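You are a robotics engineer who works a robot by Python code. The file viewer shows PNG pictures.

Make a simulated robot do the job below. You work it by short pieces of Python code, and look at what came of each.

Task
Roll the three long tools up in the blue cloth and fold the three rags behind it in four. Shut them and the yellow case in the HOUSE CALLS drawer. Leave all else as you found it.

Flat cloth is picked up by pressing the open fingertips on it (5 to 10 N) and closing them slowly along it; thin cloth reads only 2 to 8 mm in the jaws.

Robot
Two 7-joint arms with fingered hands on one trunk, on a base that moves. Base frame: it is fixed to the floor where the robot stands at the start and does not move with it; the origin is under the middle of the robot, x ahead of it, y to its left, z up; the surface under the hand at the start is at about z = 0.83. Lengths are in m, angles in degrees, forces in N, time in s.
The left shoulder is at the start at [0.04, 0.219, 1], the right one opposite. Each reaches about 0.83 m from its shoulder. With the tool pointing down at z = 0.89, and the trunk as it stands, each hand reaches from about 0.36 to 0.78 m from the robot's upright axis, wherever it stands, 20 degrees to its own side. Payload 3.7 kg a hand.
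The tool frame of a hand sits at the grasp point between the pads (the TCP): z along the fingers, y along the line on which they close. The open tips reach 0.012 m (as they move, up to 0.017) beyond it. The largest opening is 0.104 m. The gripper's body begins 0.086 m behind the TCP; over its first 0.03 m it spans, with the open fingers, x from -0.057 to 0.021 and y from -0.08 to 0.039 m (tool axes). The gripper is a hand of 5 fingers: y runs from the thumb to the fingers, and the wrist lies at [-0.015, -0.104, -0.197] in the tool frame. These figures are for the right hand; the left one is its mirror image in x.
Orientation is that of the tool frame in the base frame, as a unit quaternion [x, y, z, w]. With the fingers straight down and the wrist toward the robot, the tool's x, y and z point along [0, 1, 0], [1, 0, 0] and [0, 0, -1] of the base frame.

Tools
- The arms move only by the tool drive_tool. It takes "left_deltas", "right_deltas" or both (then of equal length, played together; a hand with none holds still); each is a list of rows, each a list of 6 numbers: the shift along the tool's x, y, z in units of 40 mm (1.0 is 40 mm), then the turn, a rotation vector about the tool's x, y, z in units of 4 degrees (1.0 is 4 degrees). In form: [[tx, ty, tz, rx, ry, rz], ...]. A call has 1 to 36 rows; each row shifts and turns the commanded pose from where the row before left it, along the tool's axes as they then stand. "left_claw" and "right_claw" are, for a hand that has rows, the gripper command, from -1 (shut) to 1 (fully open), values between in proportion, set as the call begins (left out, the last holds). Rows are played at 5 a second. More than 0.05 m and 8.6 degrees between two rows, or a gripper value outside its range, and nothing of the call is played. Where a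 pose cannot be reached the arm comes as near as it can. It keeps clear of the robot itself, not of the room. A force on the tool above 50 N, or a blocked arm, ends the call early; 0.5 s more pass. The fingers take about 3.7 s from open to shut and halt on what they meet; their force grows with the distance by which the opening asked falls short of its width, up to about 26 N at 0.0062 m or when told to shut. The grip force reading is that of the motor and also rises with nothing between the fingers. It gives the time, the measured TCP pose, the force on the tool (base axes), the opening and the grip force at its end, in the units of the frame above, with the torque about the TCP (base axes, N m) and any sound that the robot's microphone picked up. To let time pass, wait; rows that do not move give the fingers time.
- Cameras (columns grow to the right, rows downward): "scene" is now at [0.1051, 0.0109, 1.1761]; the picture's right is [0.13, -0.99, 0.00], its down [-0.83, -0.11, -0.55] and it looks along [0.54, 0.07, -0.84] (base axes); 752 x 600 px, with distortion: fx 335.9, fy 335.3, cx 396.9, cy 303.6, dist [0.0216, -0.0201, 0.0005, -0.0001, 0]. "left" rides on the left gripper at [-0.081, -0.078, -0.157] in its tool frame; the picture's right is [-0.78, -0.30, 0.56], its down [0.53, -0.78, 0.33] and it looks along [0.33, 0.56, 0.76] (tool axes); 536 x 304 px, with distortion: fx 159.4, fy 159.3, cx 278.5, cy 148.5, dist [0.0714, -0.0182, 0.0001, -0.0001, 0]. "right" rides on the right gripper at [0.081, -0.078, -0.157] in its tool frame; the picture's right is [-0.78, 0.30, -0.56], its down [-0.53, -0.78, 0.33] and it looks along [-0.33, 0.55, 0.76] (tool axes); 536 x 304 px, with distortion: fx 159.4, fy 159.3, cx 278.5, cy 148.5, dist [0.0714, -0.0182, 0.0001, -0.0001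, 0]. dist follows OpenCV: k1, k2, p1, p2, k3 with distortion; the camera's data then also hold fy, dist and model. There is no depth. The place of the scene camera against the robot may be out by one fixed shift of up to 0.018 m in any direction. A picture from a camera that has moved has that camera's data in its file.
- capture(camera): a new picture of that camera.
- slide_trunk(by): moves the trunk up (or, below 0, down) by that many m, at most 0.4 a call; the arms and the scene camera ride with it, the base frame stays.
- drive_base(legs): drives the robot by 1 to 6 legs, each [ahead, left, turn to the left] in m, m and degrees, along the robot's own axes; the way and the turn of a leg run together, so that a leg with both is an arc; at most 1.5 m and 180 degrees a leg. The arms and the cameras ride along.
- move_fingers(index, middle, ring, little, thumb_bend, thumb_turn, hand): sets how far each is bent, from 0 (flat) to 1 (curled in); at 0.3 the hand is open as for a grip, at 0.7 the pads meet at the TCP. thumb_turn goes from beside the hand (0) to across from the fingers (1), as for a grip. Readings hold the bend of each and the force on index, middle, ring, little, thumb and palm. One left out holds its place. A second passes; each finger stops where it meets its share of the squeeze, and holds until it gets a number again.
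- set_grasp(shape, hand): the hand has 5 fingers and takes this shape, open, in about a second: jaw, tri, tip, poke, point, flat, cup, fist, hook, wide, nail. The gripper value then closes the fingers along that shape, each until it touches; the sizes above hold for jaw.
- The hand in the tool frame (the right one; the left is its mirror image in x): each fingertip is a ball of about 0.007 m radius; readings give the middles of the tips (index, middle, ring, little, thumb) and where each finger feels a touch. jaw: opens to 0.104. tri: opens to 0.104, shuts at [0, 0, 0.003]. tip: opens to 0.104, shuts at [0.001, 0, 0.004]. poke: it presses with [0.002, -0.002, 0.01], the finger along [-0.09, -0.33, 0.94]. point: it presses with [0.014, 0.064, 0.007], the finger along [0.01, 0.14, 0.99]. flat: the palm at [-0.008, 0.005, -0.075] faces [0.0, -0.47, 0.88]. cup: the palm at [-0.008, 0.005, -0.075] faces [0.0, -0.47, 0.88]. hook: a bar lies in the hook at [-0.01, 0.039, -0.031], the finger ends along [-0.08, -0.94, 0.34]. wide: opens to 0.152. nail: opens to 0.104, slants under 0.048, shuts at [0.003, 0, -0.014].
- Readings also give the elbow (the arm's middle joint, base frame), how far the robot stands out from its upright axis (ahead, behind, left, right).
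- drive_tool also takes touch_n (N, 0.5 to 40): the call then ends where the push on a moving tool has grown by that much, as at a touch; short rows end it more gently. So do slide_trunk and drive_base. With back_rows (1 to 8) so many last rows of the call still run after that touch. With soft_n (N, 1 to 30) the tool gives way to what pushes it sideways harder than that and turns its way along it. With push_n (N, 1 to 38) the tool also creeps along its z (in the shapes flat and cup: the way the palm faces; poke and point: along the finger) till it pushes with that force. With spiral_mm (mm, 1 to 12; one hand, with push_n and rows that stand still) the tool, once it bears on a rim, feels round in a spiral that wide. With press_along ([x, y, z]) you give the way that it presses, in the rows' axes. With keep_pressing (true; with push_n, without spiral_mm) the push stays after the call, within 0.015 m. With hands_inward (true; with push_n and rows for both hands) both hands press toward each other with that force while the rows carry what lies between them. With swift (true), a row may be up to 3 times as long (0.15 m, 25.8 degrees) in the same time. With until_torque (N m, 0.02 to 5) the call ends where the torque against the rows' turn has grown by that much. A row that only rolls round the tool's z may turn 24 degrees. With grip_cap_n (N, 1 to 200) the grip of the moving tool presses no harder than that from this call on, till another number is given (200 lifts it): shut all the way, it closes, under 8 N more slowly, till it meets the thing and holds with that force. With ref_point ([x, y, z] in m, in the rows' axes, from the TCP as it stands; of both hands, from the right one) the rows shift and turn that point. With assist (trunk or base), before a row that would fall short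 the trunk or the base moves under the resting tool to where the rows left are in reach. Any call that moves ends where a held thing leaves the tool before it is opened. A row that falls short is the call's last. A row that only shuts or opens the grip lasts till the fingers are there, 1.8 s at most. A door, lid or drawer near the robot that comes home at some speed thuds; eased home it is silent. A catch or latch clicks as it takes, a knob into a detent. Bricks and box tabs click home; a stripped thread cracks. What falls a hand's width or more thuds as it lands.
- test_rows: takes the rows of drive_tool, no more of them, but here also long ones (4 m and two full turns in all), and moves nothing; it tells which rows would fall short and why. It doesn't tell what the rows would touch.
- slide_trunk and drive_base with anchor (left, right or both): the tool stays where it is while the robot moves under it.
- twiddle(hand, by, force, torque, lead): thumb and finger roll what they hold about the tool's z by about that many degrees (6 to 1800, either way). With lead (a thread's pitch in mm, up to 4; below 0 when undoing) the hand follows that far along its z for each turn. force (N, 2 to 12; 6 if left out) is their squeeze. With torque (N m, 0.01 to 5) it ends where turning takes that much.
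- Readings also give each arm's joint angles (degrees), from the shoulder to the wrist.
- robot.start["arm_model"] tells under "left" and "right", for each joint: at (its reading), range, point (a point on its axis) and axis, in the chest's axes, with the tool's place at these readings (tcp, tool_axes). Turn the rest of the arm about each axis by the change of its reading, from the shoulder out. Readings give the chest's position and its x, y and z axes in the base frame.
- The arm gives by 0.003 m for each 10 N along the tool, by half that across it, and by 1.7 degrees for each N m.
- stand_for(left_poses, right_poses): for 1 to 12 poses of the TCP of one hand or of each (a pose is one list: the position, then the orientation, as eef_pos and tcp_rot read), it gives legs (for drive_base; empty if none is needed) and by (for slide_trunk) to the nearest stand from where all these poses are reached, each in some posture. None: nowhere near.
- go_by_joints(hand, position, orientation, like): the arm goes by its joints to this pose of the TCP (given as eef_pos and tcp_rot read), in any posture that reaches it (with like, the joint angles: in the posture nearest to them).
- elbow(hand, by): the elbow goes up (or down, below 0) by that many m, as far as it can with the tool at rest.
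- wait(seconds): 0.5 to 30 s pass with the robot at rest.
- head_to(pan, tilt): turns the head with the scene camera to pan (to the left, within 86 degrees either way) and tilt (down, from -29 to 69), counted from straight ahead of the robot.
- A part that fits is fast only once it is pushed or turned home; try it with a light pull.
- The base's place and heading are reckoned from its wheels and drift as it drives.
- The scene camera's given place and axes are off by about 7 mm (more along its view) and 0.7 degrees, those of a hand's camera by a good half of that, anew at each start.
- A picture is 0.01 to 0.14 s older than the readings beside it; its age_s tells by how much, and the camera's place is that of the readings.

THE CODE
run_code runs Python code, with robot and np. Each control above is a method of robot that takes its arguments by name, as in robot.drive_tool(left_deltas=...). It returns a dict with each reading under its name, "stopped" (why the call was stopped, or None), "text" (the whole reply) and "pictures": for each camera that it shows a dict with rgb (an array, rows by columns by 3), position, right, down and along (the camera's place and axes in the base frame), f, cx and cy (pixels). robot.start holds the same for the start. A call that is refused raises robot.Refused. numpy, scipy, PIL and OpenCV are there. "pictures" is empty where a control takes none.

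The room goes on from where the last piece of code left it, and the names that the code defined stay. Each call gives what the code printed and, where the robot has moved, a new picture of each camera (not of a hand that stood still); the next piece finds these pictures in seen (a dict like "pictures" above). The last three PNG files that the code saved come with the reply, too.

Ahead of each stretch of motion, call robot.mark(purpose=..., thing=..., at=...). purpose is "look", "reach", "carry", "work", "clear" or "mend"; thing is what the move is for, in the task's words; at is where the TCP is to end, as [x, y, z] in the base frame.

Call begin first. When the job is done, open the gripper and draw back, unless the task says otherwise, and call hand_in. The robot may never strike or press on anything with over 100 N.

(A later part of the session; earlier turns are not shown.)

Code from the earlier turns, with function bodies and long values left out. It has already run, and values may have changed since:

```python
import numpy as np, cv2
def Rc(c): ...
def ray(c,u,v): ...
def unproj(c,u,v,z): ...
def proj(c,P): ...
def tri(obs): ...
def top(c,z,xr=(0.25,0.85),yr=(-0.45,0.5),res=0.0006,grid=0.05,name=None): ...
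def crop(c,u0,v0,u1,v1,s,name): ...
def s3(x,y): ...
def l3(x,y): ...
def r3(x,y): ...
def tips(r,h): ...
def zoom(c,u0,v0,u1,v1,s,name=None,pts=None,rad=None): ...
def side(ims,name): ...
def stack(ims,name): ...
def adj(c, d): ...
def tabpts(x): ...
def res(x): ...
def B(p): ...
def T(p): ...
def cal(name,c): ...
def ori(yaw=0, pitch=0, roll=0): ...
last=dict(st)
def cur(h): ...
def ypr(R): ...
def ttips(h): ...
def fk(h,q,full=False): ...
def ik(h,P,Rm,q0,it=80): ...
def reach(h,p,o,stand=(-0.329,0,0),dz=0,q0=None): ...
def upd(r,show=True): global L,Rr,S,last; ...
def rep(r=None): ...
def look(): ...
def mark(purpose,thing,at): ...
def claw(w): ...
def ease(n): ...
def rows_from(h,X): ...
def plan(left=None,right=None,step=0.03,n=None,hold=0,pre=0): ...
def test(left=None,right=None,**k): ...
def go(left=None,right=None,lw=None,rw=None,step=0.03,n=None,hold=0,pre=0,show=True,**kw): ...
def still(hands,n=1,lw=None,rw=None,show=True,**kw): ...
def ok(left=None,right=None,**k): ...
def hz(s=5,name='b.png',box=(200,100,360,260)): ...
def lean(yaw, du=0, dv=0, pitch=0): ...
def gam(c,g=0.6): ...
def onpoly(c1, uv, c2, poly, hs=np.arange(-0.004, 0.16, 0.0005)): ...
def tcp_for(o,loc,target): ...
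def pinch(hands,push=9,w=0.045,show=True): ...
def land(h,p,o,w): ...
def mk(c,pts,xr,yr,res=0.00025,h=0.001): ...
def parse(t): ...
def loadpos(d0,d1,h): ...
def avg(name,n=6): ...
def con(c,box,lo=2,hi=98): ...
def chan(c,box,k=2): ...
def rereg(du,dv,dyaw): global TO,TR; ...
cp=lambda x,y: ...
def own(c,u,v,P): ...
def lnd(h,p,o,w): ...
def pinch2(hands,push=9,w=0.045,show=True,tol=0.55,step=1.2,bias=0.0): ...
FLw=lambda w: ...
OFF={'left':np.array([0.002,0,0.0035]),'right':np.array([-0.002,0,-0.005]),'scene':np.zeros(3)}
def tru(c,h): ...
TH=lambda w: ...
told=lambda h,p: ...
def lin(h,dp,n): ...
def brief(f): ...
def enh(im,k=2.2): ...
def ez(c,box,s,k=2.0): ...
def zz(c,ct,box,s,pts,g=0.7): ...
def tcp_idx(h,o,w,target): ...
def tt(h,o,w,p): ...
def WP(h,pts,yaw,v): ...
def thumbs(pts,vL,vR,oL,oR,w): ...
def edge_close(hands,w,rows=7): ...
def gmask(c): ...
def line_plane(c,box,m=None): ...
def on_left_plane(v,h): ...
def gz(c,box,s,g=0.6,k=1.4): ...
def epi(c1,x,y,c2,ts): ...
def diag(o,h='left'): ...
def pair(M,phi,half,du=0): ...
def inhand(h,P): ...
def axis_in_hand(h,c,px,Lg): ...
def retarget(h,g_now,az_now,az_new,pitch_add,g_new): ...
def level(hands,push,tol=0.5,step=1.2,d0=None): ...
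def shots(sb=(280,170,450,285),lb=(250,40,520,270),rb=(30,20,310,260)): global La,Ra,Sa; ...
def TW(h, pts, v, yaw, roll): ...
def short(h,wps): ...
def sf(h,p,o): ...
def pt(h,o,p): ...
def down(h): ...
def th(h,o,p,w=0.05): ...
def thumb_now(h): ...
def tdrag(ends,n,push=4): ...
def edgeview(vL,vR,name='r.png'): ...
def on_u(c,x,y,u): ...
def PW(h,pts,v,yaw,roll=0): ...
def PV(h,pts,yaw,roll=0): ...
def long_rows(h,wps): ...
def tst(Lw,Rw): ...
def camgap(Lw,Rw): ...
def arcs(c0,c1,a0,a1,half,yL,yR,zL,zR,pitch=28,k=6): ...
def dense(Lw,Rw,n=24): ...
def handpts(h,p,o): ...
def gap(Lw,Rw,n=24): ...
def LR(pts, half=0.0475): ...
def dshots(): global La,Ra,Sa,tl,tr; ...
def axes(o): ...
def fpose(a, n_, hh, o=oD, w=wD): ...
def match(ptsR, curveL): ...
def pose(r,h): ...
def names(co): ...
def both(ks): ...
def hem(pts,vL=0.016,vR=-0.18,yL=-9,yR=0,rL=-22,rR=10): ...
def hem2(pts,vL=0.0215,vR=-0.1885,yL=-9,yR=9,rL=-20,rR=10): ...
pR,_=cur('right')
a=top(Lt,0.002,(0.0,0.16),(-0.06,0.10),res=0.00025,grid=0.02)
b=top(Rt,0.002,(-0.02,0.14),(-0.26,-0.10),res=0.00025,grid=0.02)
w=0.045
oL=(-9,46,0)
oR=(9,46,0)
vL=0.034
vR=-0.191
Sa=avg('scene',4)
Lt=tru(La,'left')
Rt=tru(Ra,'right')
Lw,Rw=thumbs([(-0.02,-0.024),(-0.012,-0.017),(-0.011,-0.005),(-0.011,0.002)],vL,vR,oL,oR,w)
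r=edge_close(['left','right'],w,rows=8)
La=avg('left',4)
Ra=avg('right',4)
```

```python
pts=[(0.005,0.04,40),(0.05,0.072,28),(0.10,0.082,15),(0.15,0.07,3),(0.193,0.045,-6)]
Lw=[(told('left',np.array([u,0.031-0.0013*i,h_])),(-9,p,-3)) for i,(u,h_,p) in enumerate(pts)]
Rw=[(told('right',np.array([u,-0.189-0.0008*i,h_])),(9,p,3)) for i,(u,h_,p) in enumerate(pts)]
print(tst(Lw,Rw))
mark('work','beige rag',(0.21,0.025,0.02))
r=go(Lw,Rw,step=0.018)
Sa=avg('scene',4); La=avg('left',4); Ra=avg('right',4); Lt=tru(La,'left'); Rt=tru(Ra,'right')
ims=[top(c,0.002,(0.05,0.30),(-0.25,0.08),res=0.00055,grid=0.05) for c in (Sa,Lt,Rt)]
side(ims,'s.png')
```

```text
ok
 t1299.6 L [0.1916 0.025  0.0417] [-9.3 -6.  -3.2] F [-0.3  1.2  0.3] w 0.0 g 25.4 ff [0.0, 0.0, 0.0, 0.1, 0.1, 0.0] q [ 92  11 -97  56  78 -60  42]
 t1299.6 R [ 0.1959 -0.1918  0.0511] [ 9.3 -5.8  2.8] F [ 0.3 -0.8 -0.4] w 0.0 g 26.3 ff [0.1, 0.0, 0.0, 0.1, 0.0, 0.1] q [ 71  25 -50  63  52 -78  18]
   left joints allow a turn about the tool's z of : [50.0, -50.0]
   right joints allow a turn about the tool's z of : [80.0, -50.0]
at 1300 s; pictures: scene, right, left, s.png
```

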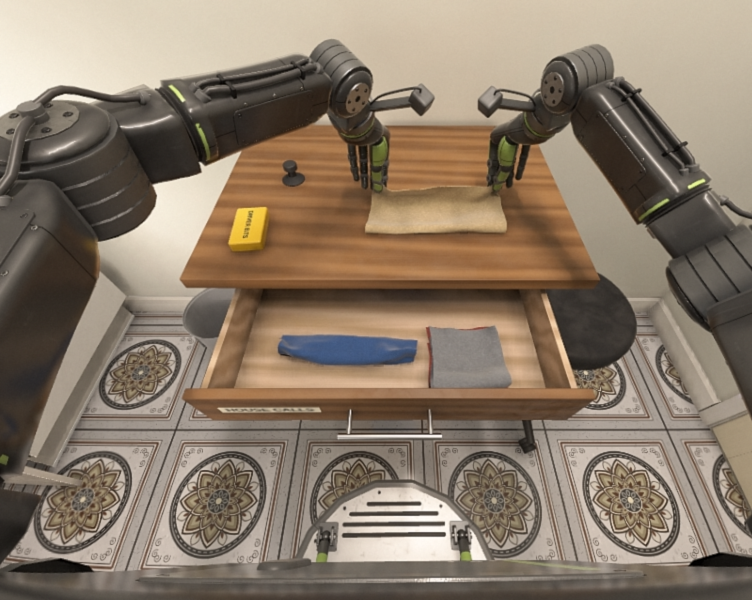

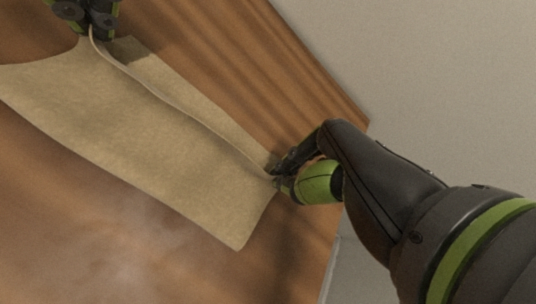

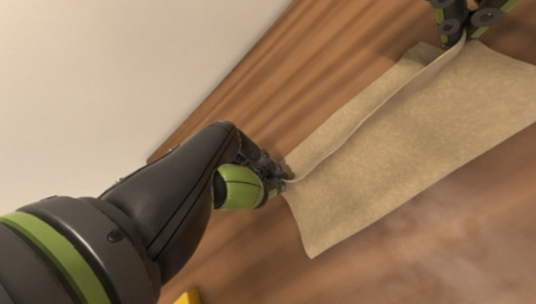

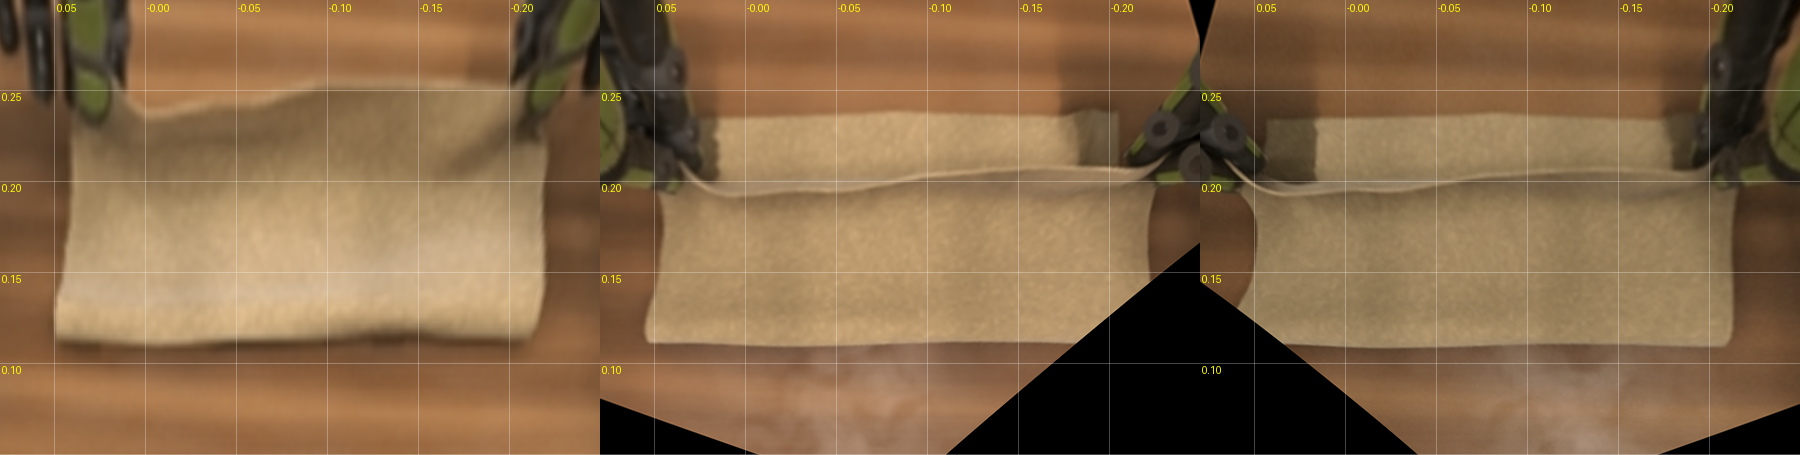

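```python
Lw,Rw=hem2([(0.207,0.03,-9),(0.213,0.02,-11)],vL=0.026,vR=-0.191,rL=-3,rR=3)
print(tst(Lw,Rw))
r=go(Lw,Rw,step=0.012,show=False)
mark('clear','beige rag',(0.2,0.025,0.065))
r=still(['left','right'],n=5,lw=0.028,rw=0.028,show=False)
Lw,Rw=hem2([(0.218,0.04,-8),(0.21,0.065,4)],vL=0.026,vR=-0.189,rL=-3,rR=3)
r=go(Lw,Rw,step=0.016,hold=1)
Sa=avg('scene',4); La=avg('left',4); Ra=avg('right',4); Lt=tru(La,'left'); Rt=tru(Ra,'right')
ims=[top(c,0.004,(0.05,0.30),(-0.25,0.08),res=0.00055,grid=0.05) for c in (Sa,Lt,Rt)]
side(ims,'s.png')
```

```text
ok
 t1305.6 L [0.2069 0.0261 0.0618] [-8.9  3.9 -3.1] F [-0.2  0.9  0.2] w 0.0289 g 0.0 ff [0.0, 0.0, 0.0, 0.0, 0.0, 0.0] q [  95   14 -100   64   68  -53   53]
 t1305.6 R [ 0.212  -0.189   0.0699] [9.2 3.7 3.3] F [ 0.3 -1.  -0.6] w 0.0311 g 0.0 ff [0.0, 0.0, 0.0, 0.0, 0.1, 0.1] q [ 69  27 -48  70  48 -71  21]
   left joints allow a turn about the tool's z of : [60.0, -60.0]
   right joints allow a turn about the tool's z of : [90.0, -60.0]
at 1306 s; pictures: scene, right, left, s.png
```

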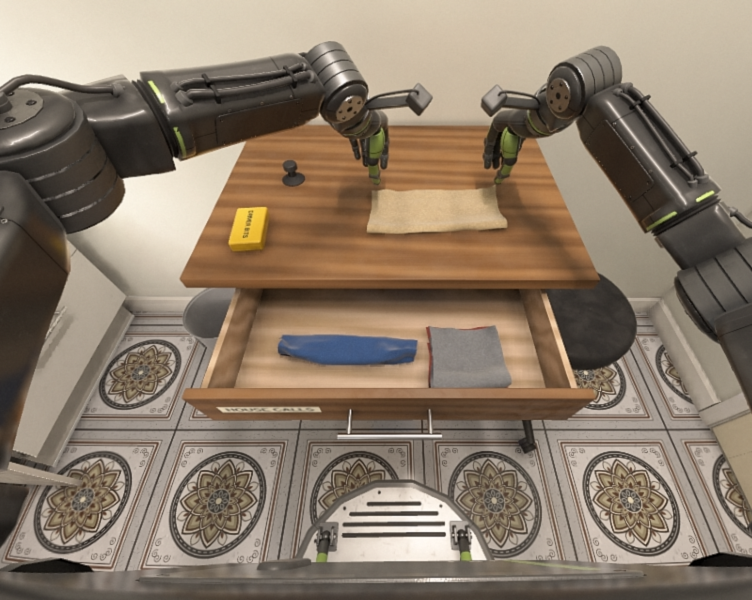

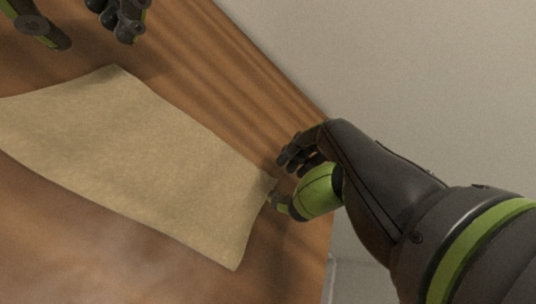

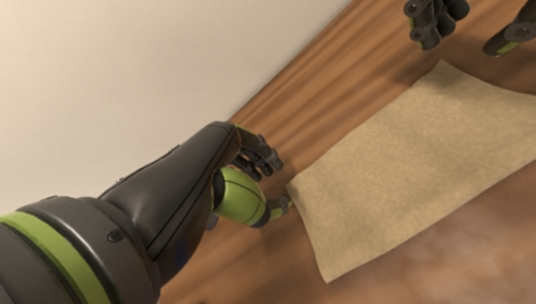

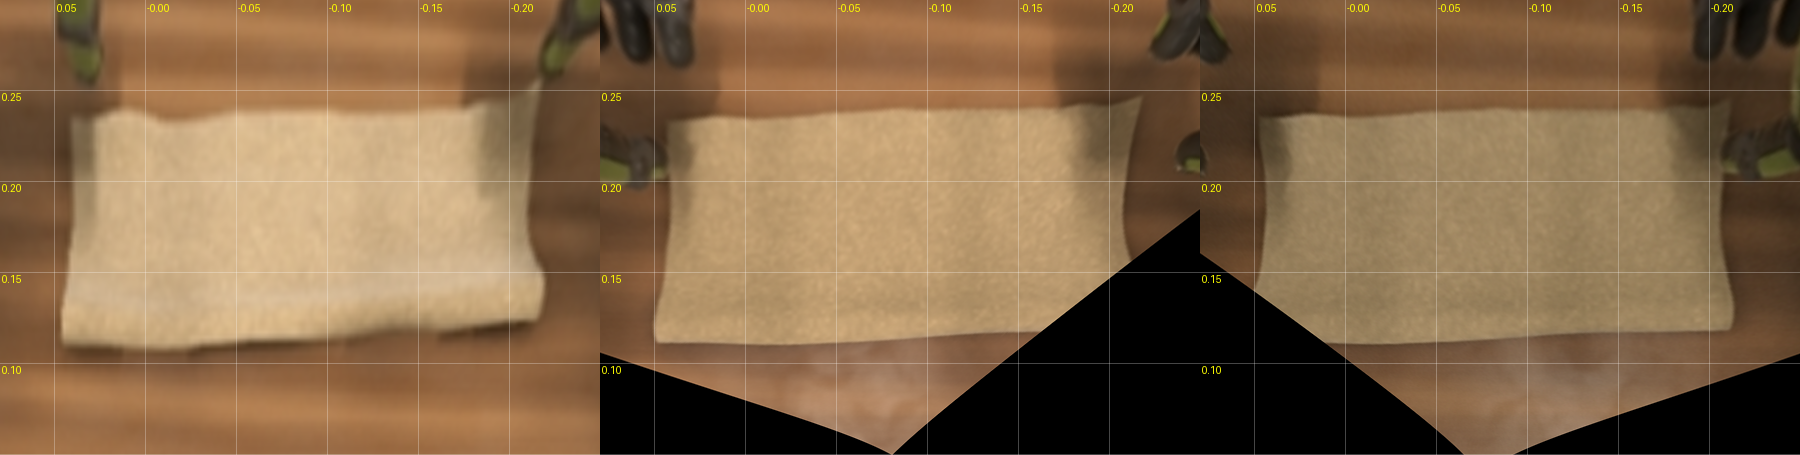

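```python
c0=(0.176,-0.082); pl=(0.1733,0.013); pr=(0.1787,-0.177)
mark('reach','beige rag',(0.196,0.002,0.025))
Lw=[th('left',(-18,18,-1),(pl[0]+0.004,pl[1]+0.002,0.04)),th('left',(-25,28,0),(*pl,0.022)),th('left',(-25,28,0),(*pl,0.013))]
Rw=[th('right',(5,18,1),(pr[0]+0.004,pr[1]-0.003,0.04)),th('right',(2,28,0),(*pr,0.022)),th('right',(2,28,0),(*pr,0.013))]
print(gap(Lw,Rw).min(),tst(Lw,Rw))
r=go(Lw,Rw,lw=0.05,rw=0.05,step=0.012,show=False)
mark('work','beige rag',(0.037,-0.084,0.025))
r=still(['left','right'],n=4,push_n=4,**down('left'))
zL=thumb_now('left')[2]; zR=thumb_now('right')[2]; print(thumb_now('left'),thumb_now('right'))
Lw2,Rw2=arcs(c0,(0.106,-0.08),1.6,90,0.095,(-25,-8),(2,68),zL,zR)
g_=gap(Lw2,Rw2).min(); s_=tst(Lw2,Rw2); print(g_,s_)
if s_=='ok' and g_>0.02 and last['left_wrist_force'][2]>2 and last['right_wrist_force'][2]>2:
    r=go(Lw2,Rw2,n=18,push_n=4,**down('left'))
Sa=avg('scene',4); La=avg('left',4); Ra=avg('right',4); Lt=tru(La,'left'); Rt=tru(Ra,'right')
ims=[top(c,0.003,(-0.06,0.27),(-0.2,0.04),res=0.0004,grid=0.02) for c in (Sa,Lt,Rt)]
side(ims,'s.png')
```

```text
0.038 ok
 t1310.6 L [0.1962 0.0022 0.0217] [-25.3  28.   -0.1] F [-0.5  1.7  3.1] w 0.0483 g 0.0 ff [0.1, 0.0, 0.1, 0.1, 0.0, 0.1] q [ 82  24 -99  81  20 -34  76]
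 t1310.6 R [ 0.2076 -0.1758  0.0325] [ 2.1 28.3  0.1] F [-0.9 -0.8  3.8] w 0.0494 g 0.1 ff [0.1, 0.1, 0.0, 0.0, 0.0, 0.0] q [ 51  32 -49  90  12 -55  48]
   left_mean force : [-0.06, 1.31, 0.98]
   right_mean force : [-0.38, -0.73, 1.47]
   left joints allow a turn about the tool's z of : [90.0, -120.0]
   right joints allow a turn about the tool's z of : [130.0, -120.0]
[0.1737 0.0147 0.0081] [ 0.18   -0.1768  0.0097]
0.053 ok
 t1314.7 L [ 0.0371 -0.0848  0.0243] [-7.8 27.9  0.3] F [0.1 2.4 5.3] w 0.051 g 0.0 ff [0.0, 0.1, 0.0, 0.0, 0.0, 0.0] q [ 72   9 -93 106   6 -90  90]
 t1314.7 R [ 0.2148 -0.0554  0.0358] [67.5 27.6  0. ] F [-0.2 -1.6  3.1] w 0.0513 g 0.1 ff [0.1, 0.0, 0.0, 0.0, 0.0, 0.0] q [ 70  15 -51  37 110 -59 -70]
   left joints allow a turn about the tool's z of : [90.0, -90.0]
   right joints allow a turn about the tool's z of : [30.0, -10.0]
at 1315 s; pictures: scene, right, left, s.png
```

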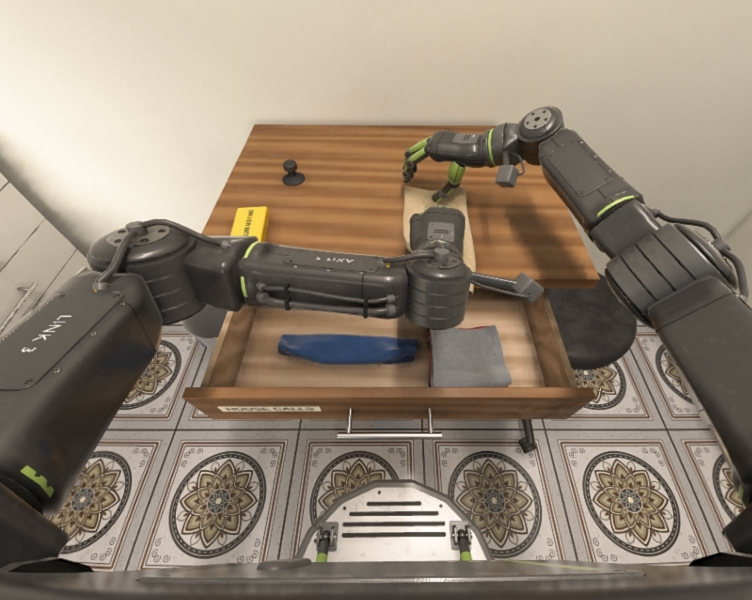

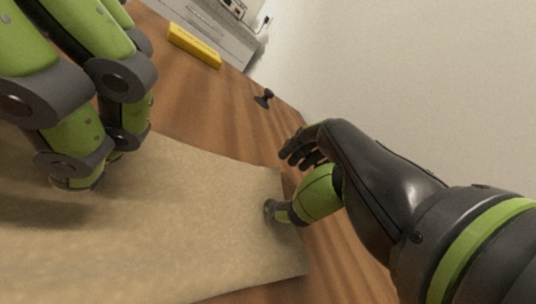

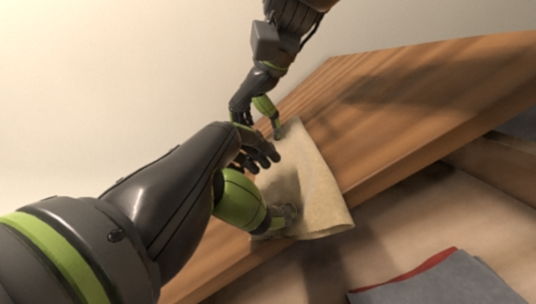

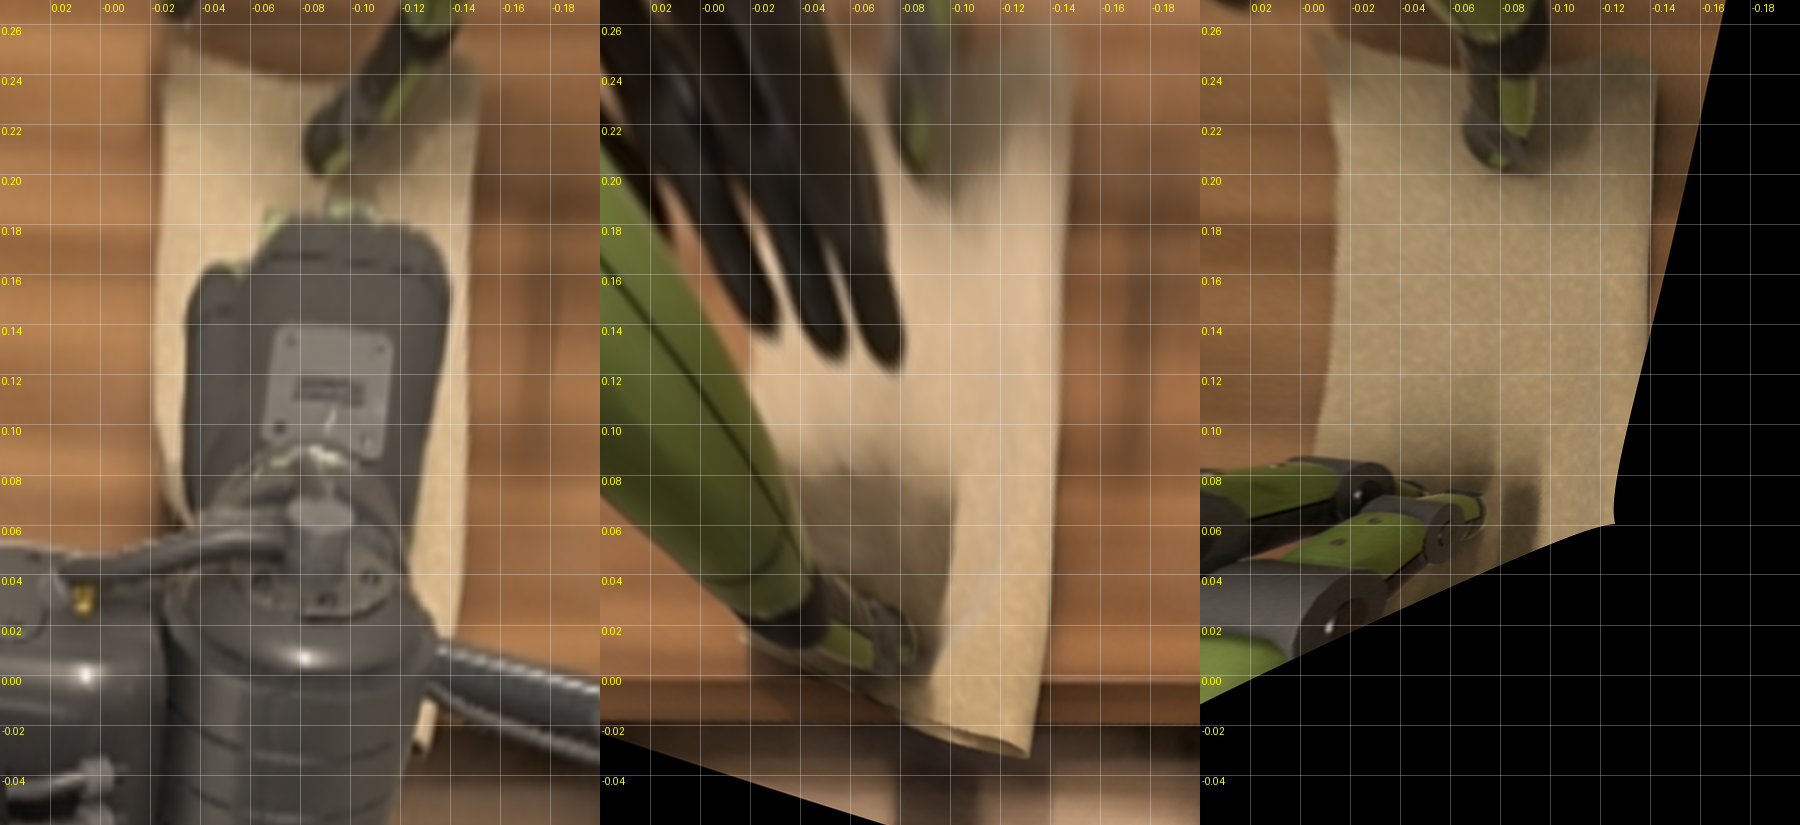

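```python
tL=thumb_now('left'); print(tL)
Lw=[th('left',(16,28,0),(tL[0]-0.002,tL[1],tL[2]))]
Rw=[(cur('right')[0]+np.array([0,0,0.0001]),tuple(ypr(cur('right')[1])))]
print(gap(Lw,Rw).min(),short('left',Lw))
r=go(Lw,None,n=5,push_n=4,**down('left'))
Sa=avg('scene',4); La=avg('left',4); Ra=avg('right',4); Lt=tru(La,'left'); Rt=tru(Ra,'right')
ims=[top(c,0.003,(-0.06,0.27),(-0.2,0.04),res=0.0004,grid=0.02) for c in (Sa,Lt,Rt)]
side(ims,'s.png')
```

```text
[ 0.0108 -0.0804  0.0089]
0.054 ok
 t1316.1 L [ 0.0326 -0.0737  0.0243] [15.7 27.9 -0.3] F [1. 1. 4.] w 0.0502 g 0.0 ff [0.1, 0.0, 0.1, 0.1, 0.1, 0.1] q [  68   -3  -89   95    4 -112   97]
 t1316.1 R [ 0.2147 -0.0559  0.0361] [67.6 27.6  0.1] F [-0.5 -1.6  4. ] w 0.0505 g 0.0 ff [0.0, 0.0, 0.0, 0.0, 0.0, 0.0] q [ 70  15 -51  37 110 -59 -70]
   left joints allow a turn about the tool's z of : [230.0, -70.0]
at 1316 s; pictures: scene, left, s.png
```

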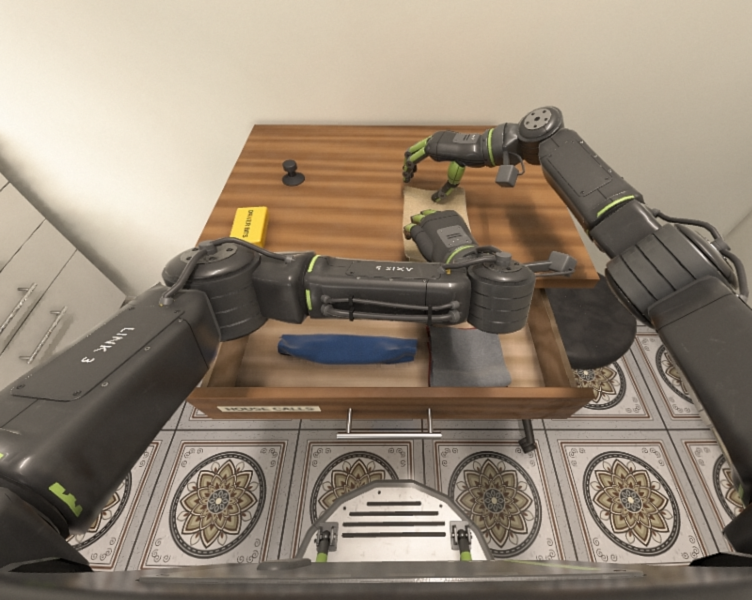

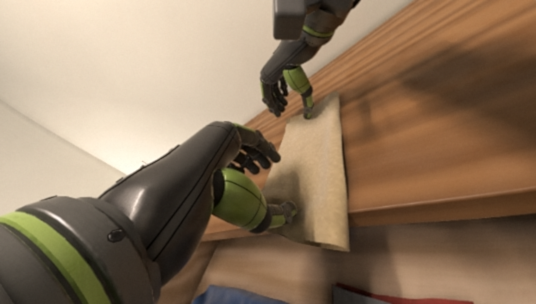

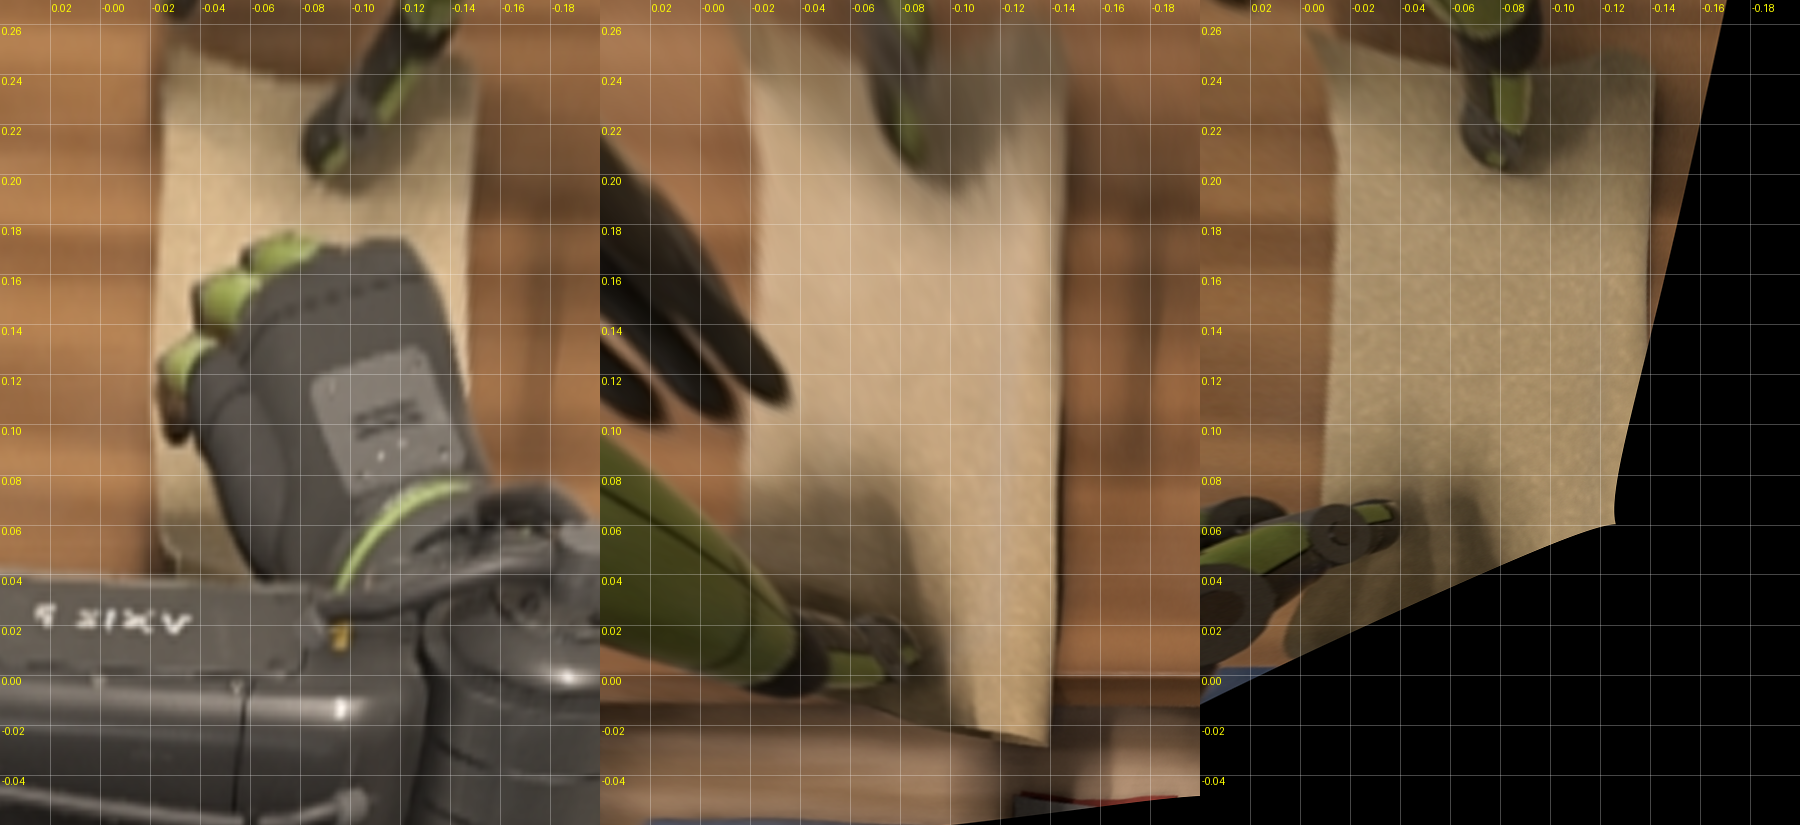

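```python
Lw=[th('left',(12,28,0),(0.009,-0.078,0.022)),th('left',(-8,29,0),(0.014,-0.055,0.032)),th('left',(-22,30,0),(0.018,-0.036,0.03))]
r=go(Lw,None,step=0.015,hold=1)
Sa=avg('scene',4); La=avg('left',4); Ra=avg('right',4); Lt=tru(La,'left'); Rt=tru(Ra,'right')
a=top(Lt,0.003,(-0.06,0.14),(-0.18,0.03),res=0.0003,grid=0.02)
b=gz(La,(240,120,400,280),5,g=0.7,k=1.6)
side([a,b],'s.png')
gz(Ra,(0,60,200,304),4,g=0.7,k=1.6).save('r.png')
```

```text
t1319.4 L [ 0.041 -0.045  0.044] [-21.5  30.2   0.3] F [-0.3  0.9  0.1] w 0.0505 g 0.2 ff [0.0, 0.0, 0.1, 0.1, 0.0, 0.0] q [ 74  24 -92 116   7 -72  83]
 t1319.4 R [ 0.2148 -0.0546  0.0357] [67.6 27.6  0.1] F [-0.1 -1.1  3.4] w 0.051 g 0.0 ff [0.1, 0.0, 0.0, 0.0, 0.1, 0.1] q [ 70  15 -51  37 110 -59 -70]
   left joints allow a turn about the tool's z of : [190.0, -60.0]
at 1319 s; pictures: scene, left, s.png, r.png
```

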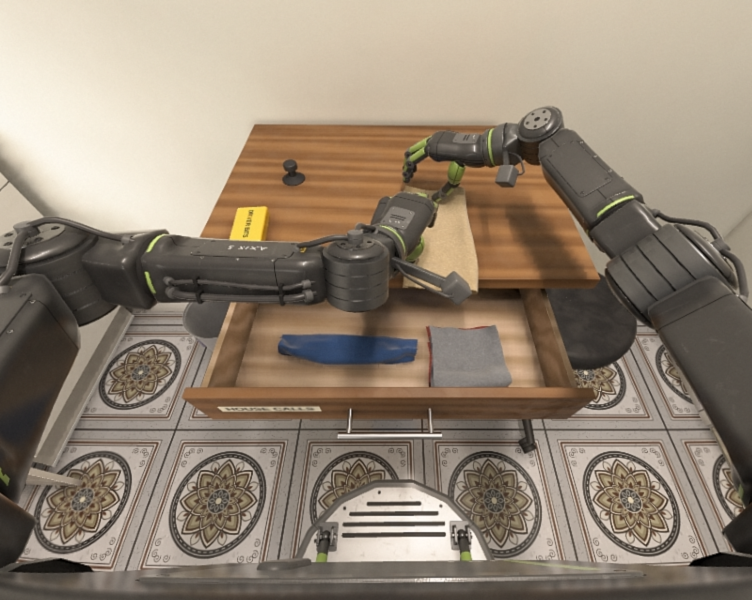

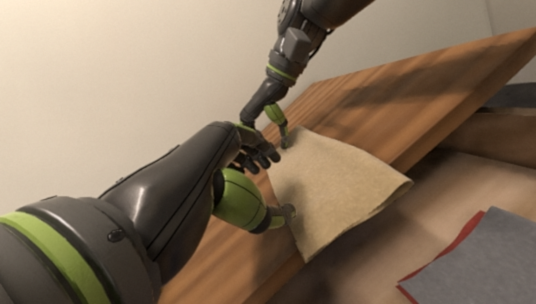

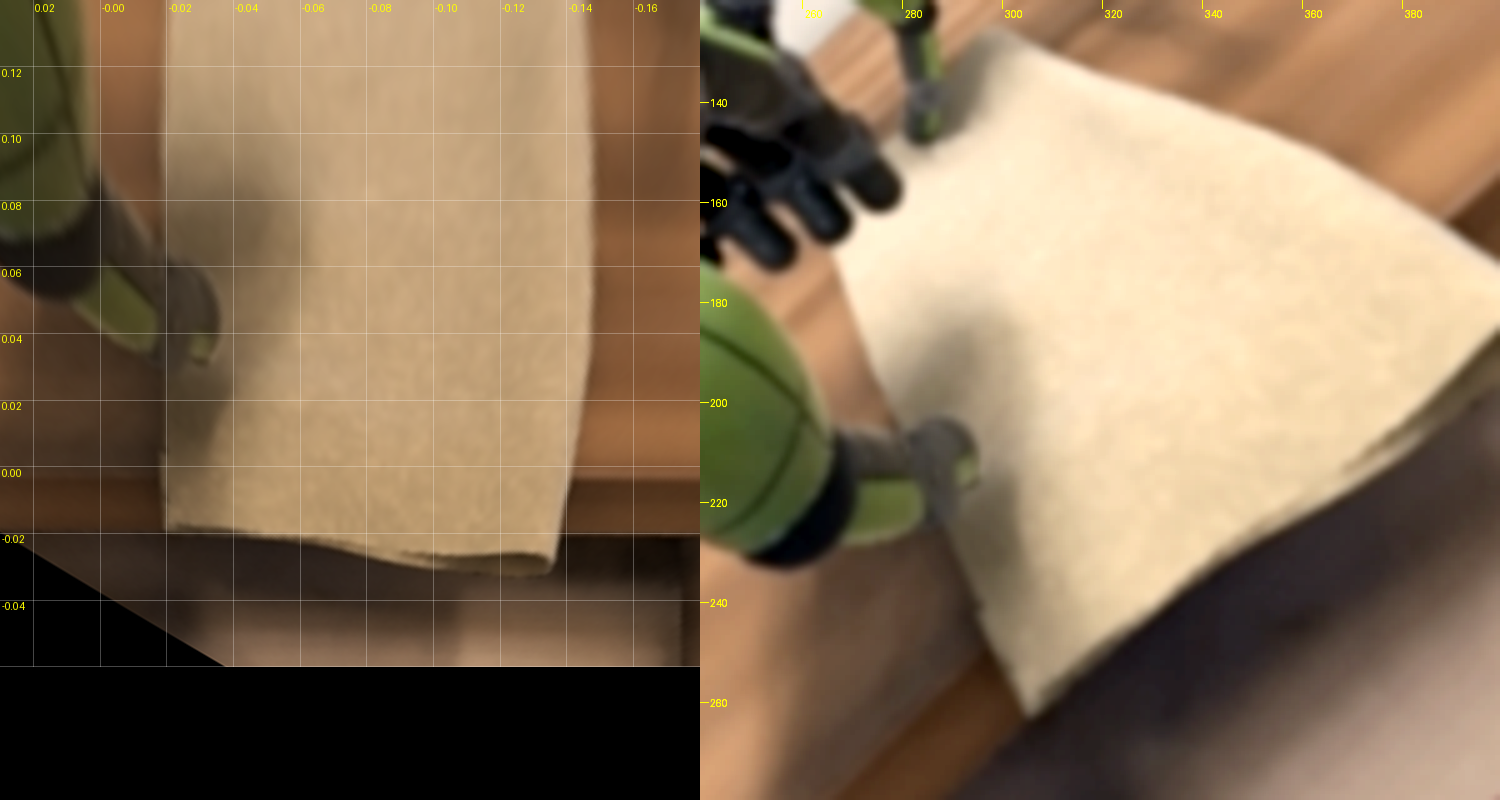

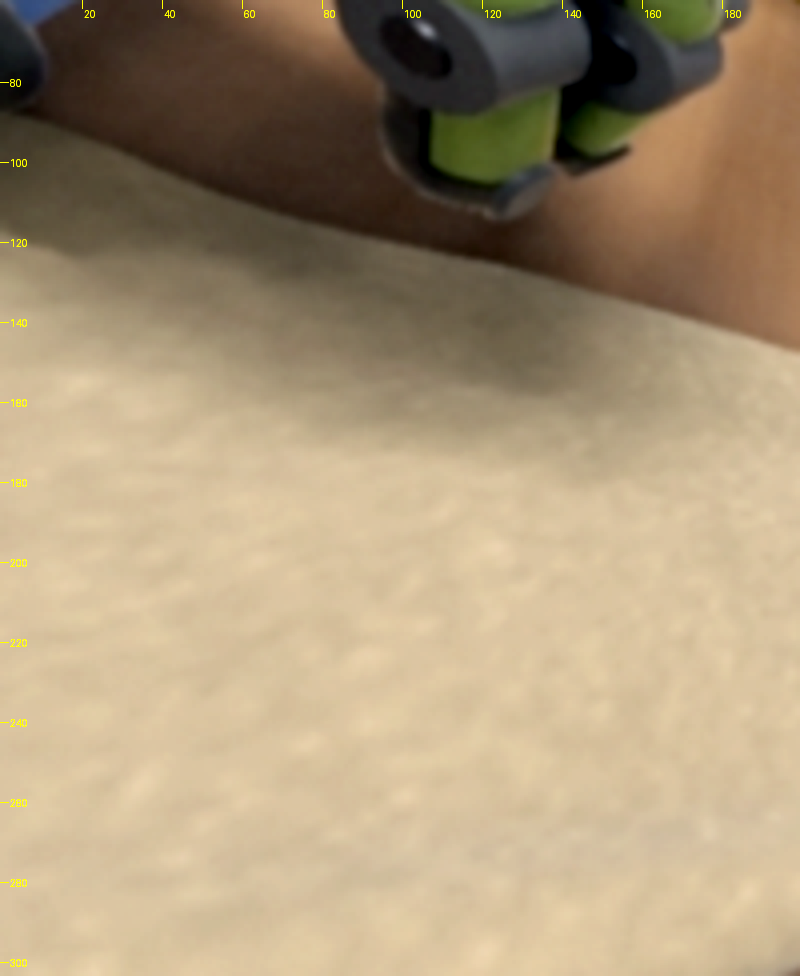

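```python
w=0.045; oL=(-27,46,0); oR=(27,46,0); vL=-0.031; vR=-0.128
Lw=[th('left',(-23,32,0),(0.01,-0.035,0.031),w=w),th('left',(-24,35,0),(-0.002,-0.033,0.031),w=w),th('left',(-25,38,0),(-0.016,-0.032,0.029),w=w),th('left',(-26,42,0),(-0.032,vL,0.021),w=w),th('left',oL,(-0.041,vL,0.002),w=w),th('left',oL,(-0.036,vL,-0.021),w=w)]
Rw=[th('right',(64,28,0),(0.197,-0.088,0.03),w=w),th('right',(48,32,0),(0.11,-0.15,0.045),w=w),th('right',(34,38,0),(0.005,-0.15,0.038),w=w),th('right',(29,43,0),(-0.037,vR-0.008,0.026),w=w),th('right',oR,(-0.048,vR-0.002,0.003),w=w),th('right',oR,(-0.042,vR,-0.022),w=w)]
g_=gap(Lw,Rw).min(); s_=tst(Lw,Rw); print(g_,s_)
mark('reach','beige rag',(0.008,-0.04,0.021))
if s_=='ok' and g_>0.02:
    r=go(Lw,Rw,lw=w,rw=w,step=0.025)
Sa=avg('scene',4); La=avg('left',4); Ra=avg('right',4); Lt=tru(La,'left'); Rt=tru(Ra,'right')
side([gz(La,(250,100,400,230),6,g=0.7,k=1.3),gz(Ra,(160,100,310,230),6,g=0.7,k=1.3)],'s.png')
top(Sa,0.002,(-0.06,0.27),(-0.22,0.06),res=0.0004,grid=0.02,name='r.png')
print(T(np.array(last['right_elbow'])))
```

```text
0.033 ok
 t1323.1 L [-0.0225 -0.0392 -0.0003] [-27.3  45.5  -0.1] F [-0.3  1.   0. ] w 0.0451 g 0.1 ff [0.0, 0.1, 0.1, 0.0, 0.0, 0.0] q [  58   30 -100  123  -32  -69   94]
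 t1323.1 R [-0.024  -0.1199  0.0038] [27.1 46.1  0.3] F [-0.1 -0.4  0.1] w 0.0451 g 0.2 ff [0.0, 0.0, 0.0, 0.0, 0.0, 0.2] q [ -3  42 -26 131  -6 -26  41]
   left joints allow a turn about the tool's z of : [180.0, -100.0]
   right joints allow a turn about the tool's z of : [60.0, -290.0]
[-0.4237 -0.4241  0.016 ]
at 1323 s; pictures: scene, right, left, s.png, r.png
```

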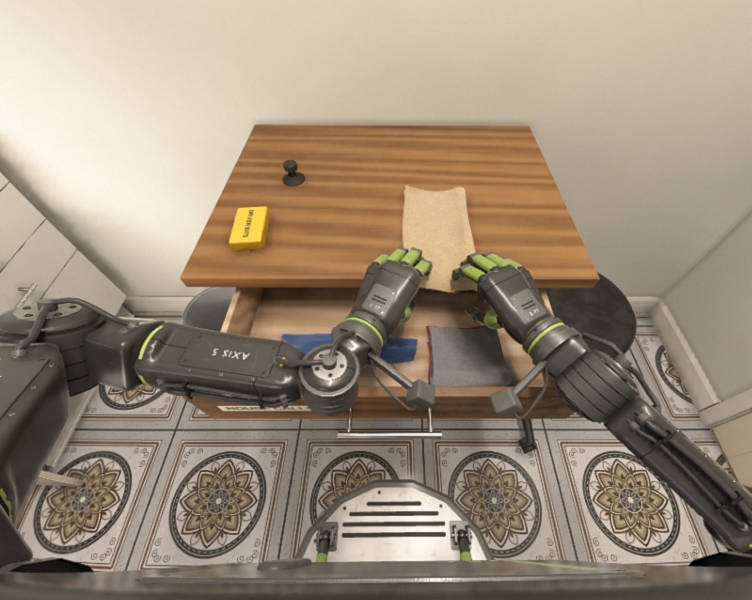

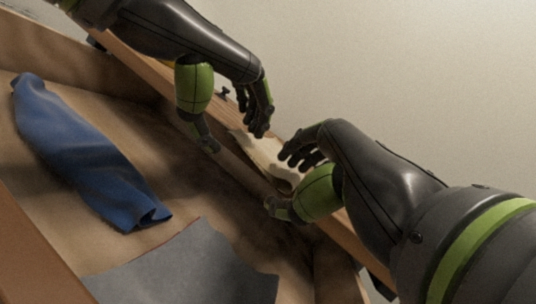

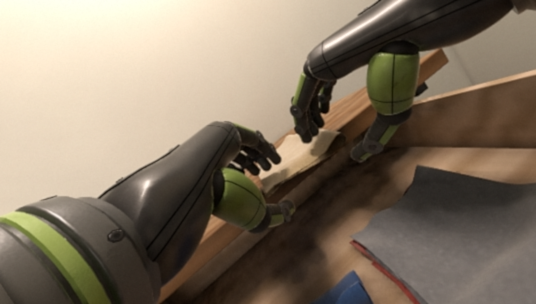

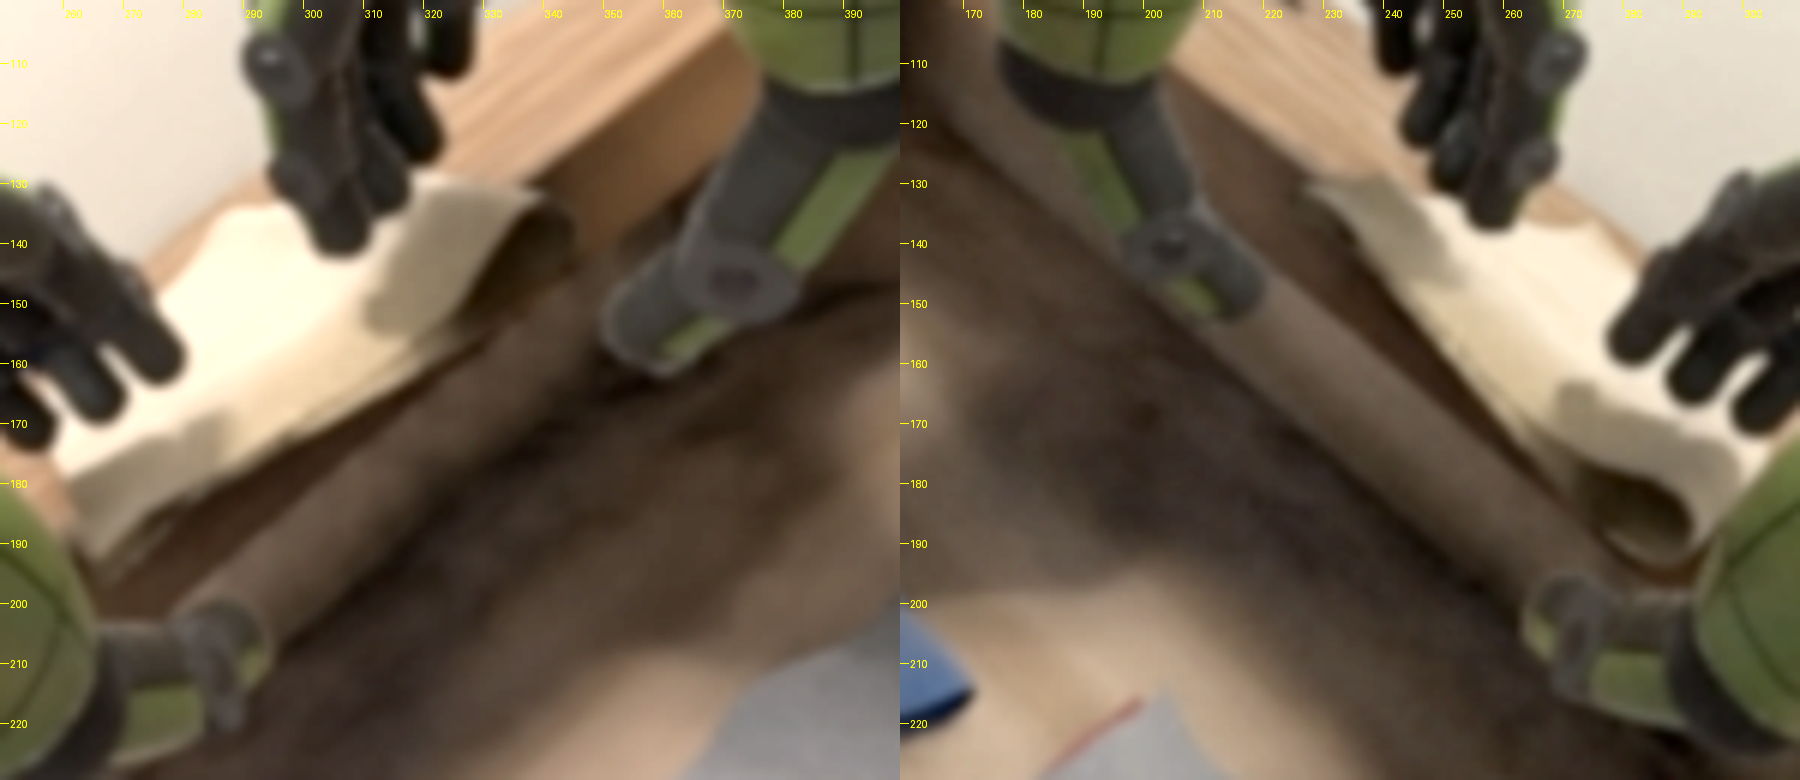

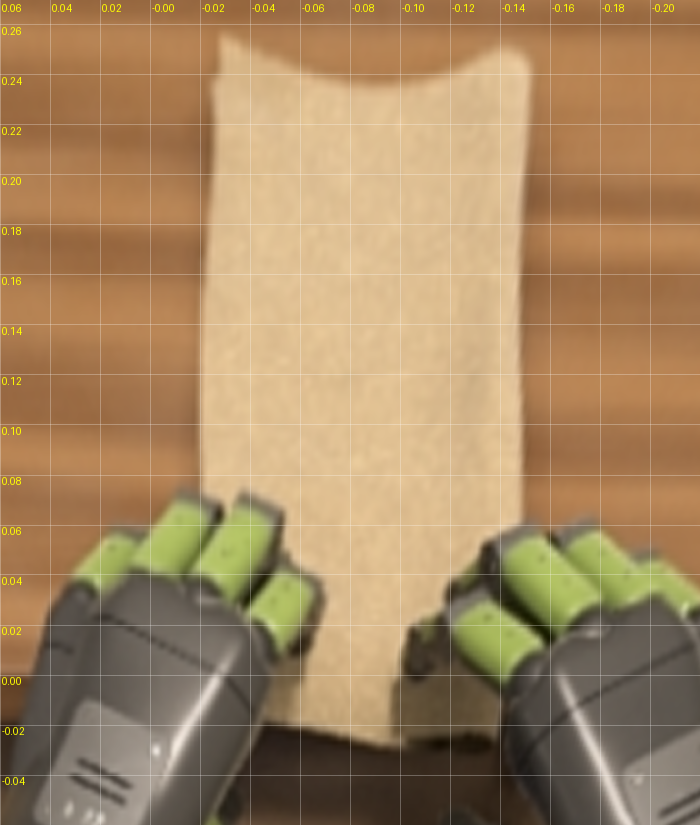

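```python
Lw=[th('left',oL,(u,vL,h_),w=w) for u,h_ in [(-0.021,-0.026),(-0.0125,-0.019),(-0.0115,-0.005),(-0.0115,0.002)]]
Rw=[th('right',oR,(u,vR,h_),w=w) for u,h_ in [(-0.026,-0.03),(-0.015,-0.023),(-0.0145,-0.007),(-0.0145,0.002)]]
r=go(Lw,Rw,step=0.01,show=False)
r=edge_close(['left','right'],w,rows=8)
La=avg('left',4); Ra=avg('right',4)
side([gz(La,(250,100,400,230),6,g=0.7,k=1.3),gz(Ra,(160,100,310,230),6,g=0.7,k=1.3)],'s.png')
print(cur('left')[0]+OFF['left'],cur('right')[0]+OFF['right'])
```

```text
t1328.0 L [-0.0063 -0.0345  0.0106] [-27.   46.5   0.1] F [ 0.2 -0.2  1.8] w 0.0 g 26.0 ff [0.0, 0.0, 0.1, 0.0, 0.0, 0.1] q [  60   31 -100  122  -31  -68   94]
 t1328.0 R [-0.0059 -0.1251  0.019 ] [27.  45.8 -0.2] F [-0.1  0.5  0.1] w 0.0 g 25.8 ff [0.0, 0.0, 0.0, 0.1, 0.0, 0.1] q [  3  45 -28 130  -2 -29  43]
   left_mean force : [-0.01, 0.25, 0.88]
   right_mean force : [-0.11, 0.02, 0.06]
   left joints allow a turn about the tool's z of : [190.0, -100.0]
   right joints allow a turn about the tool's z of : [70.0, -40.0]
[-0.0043 -0.0345  0.0141] [-0.0079 -0.1251  0.014 ]
at 1328 s; pictures: scene, right, left, s.png
```

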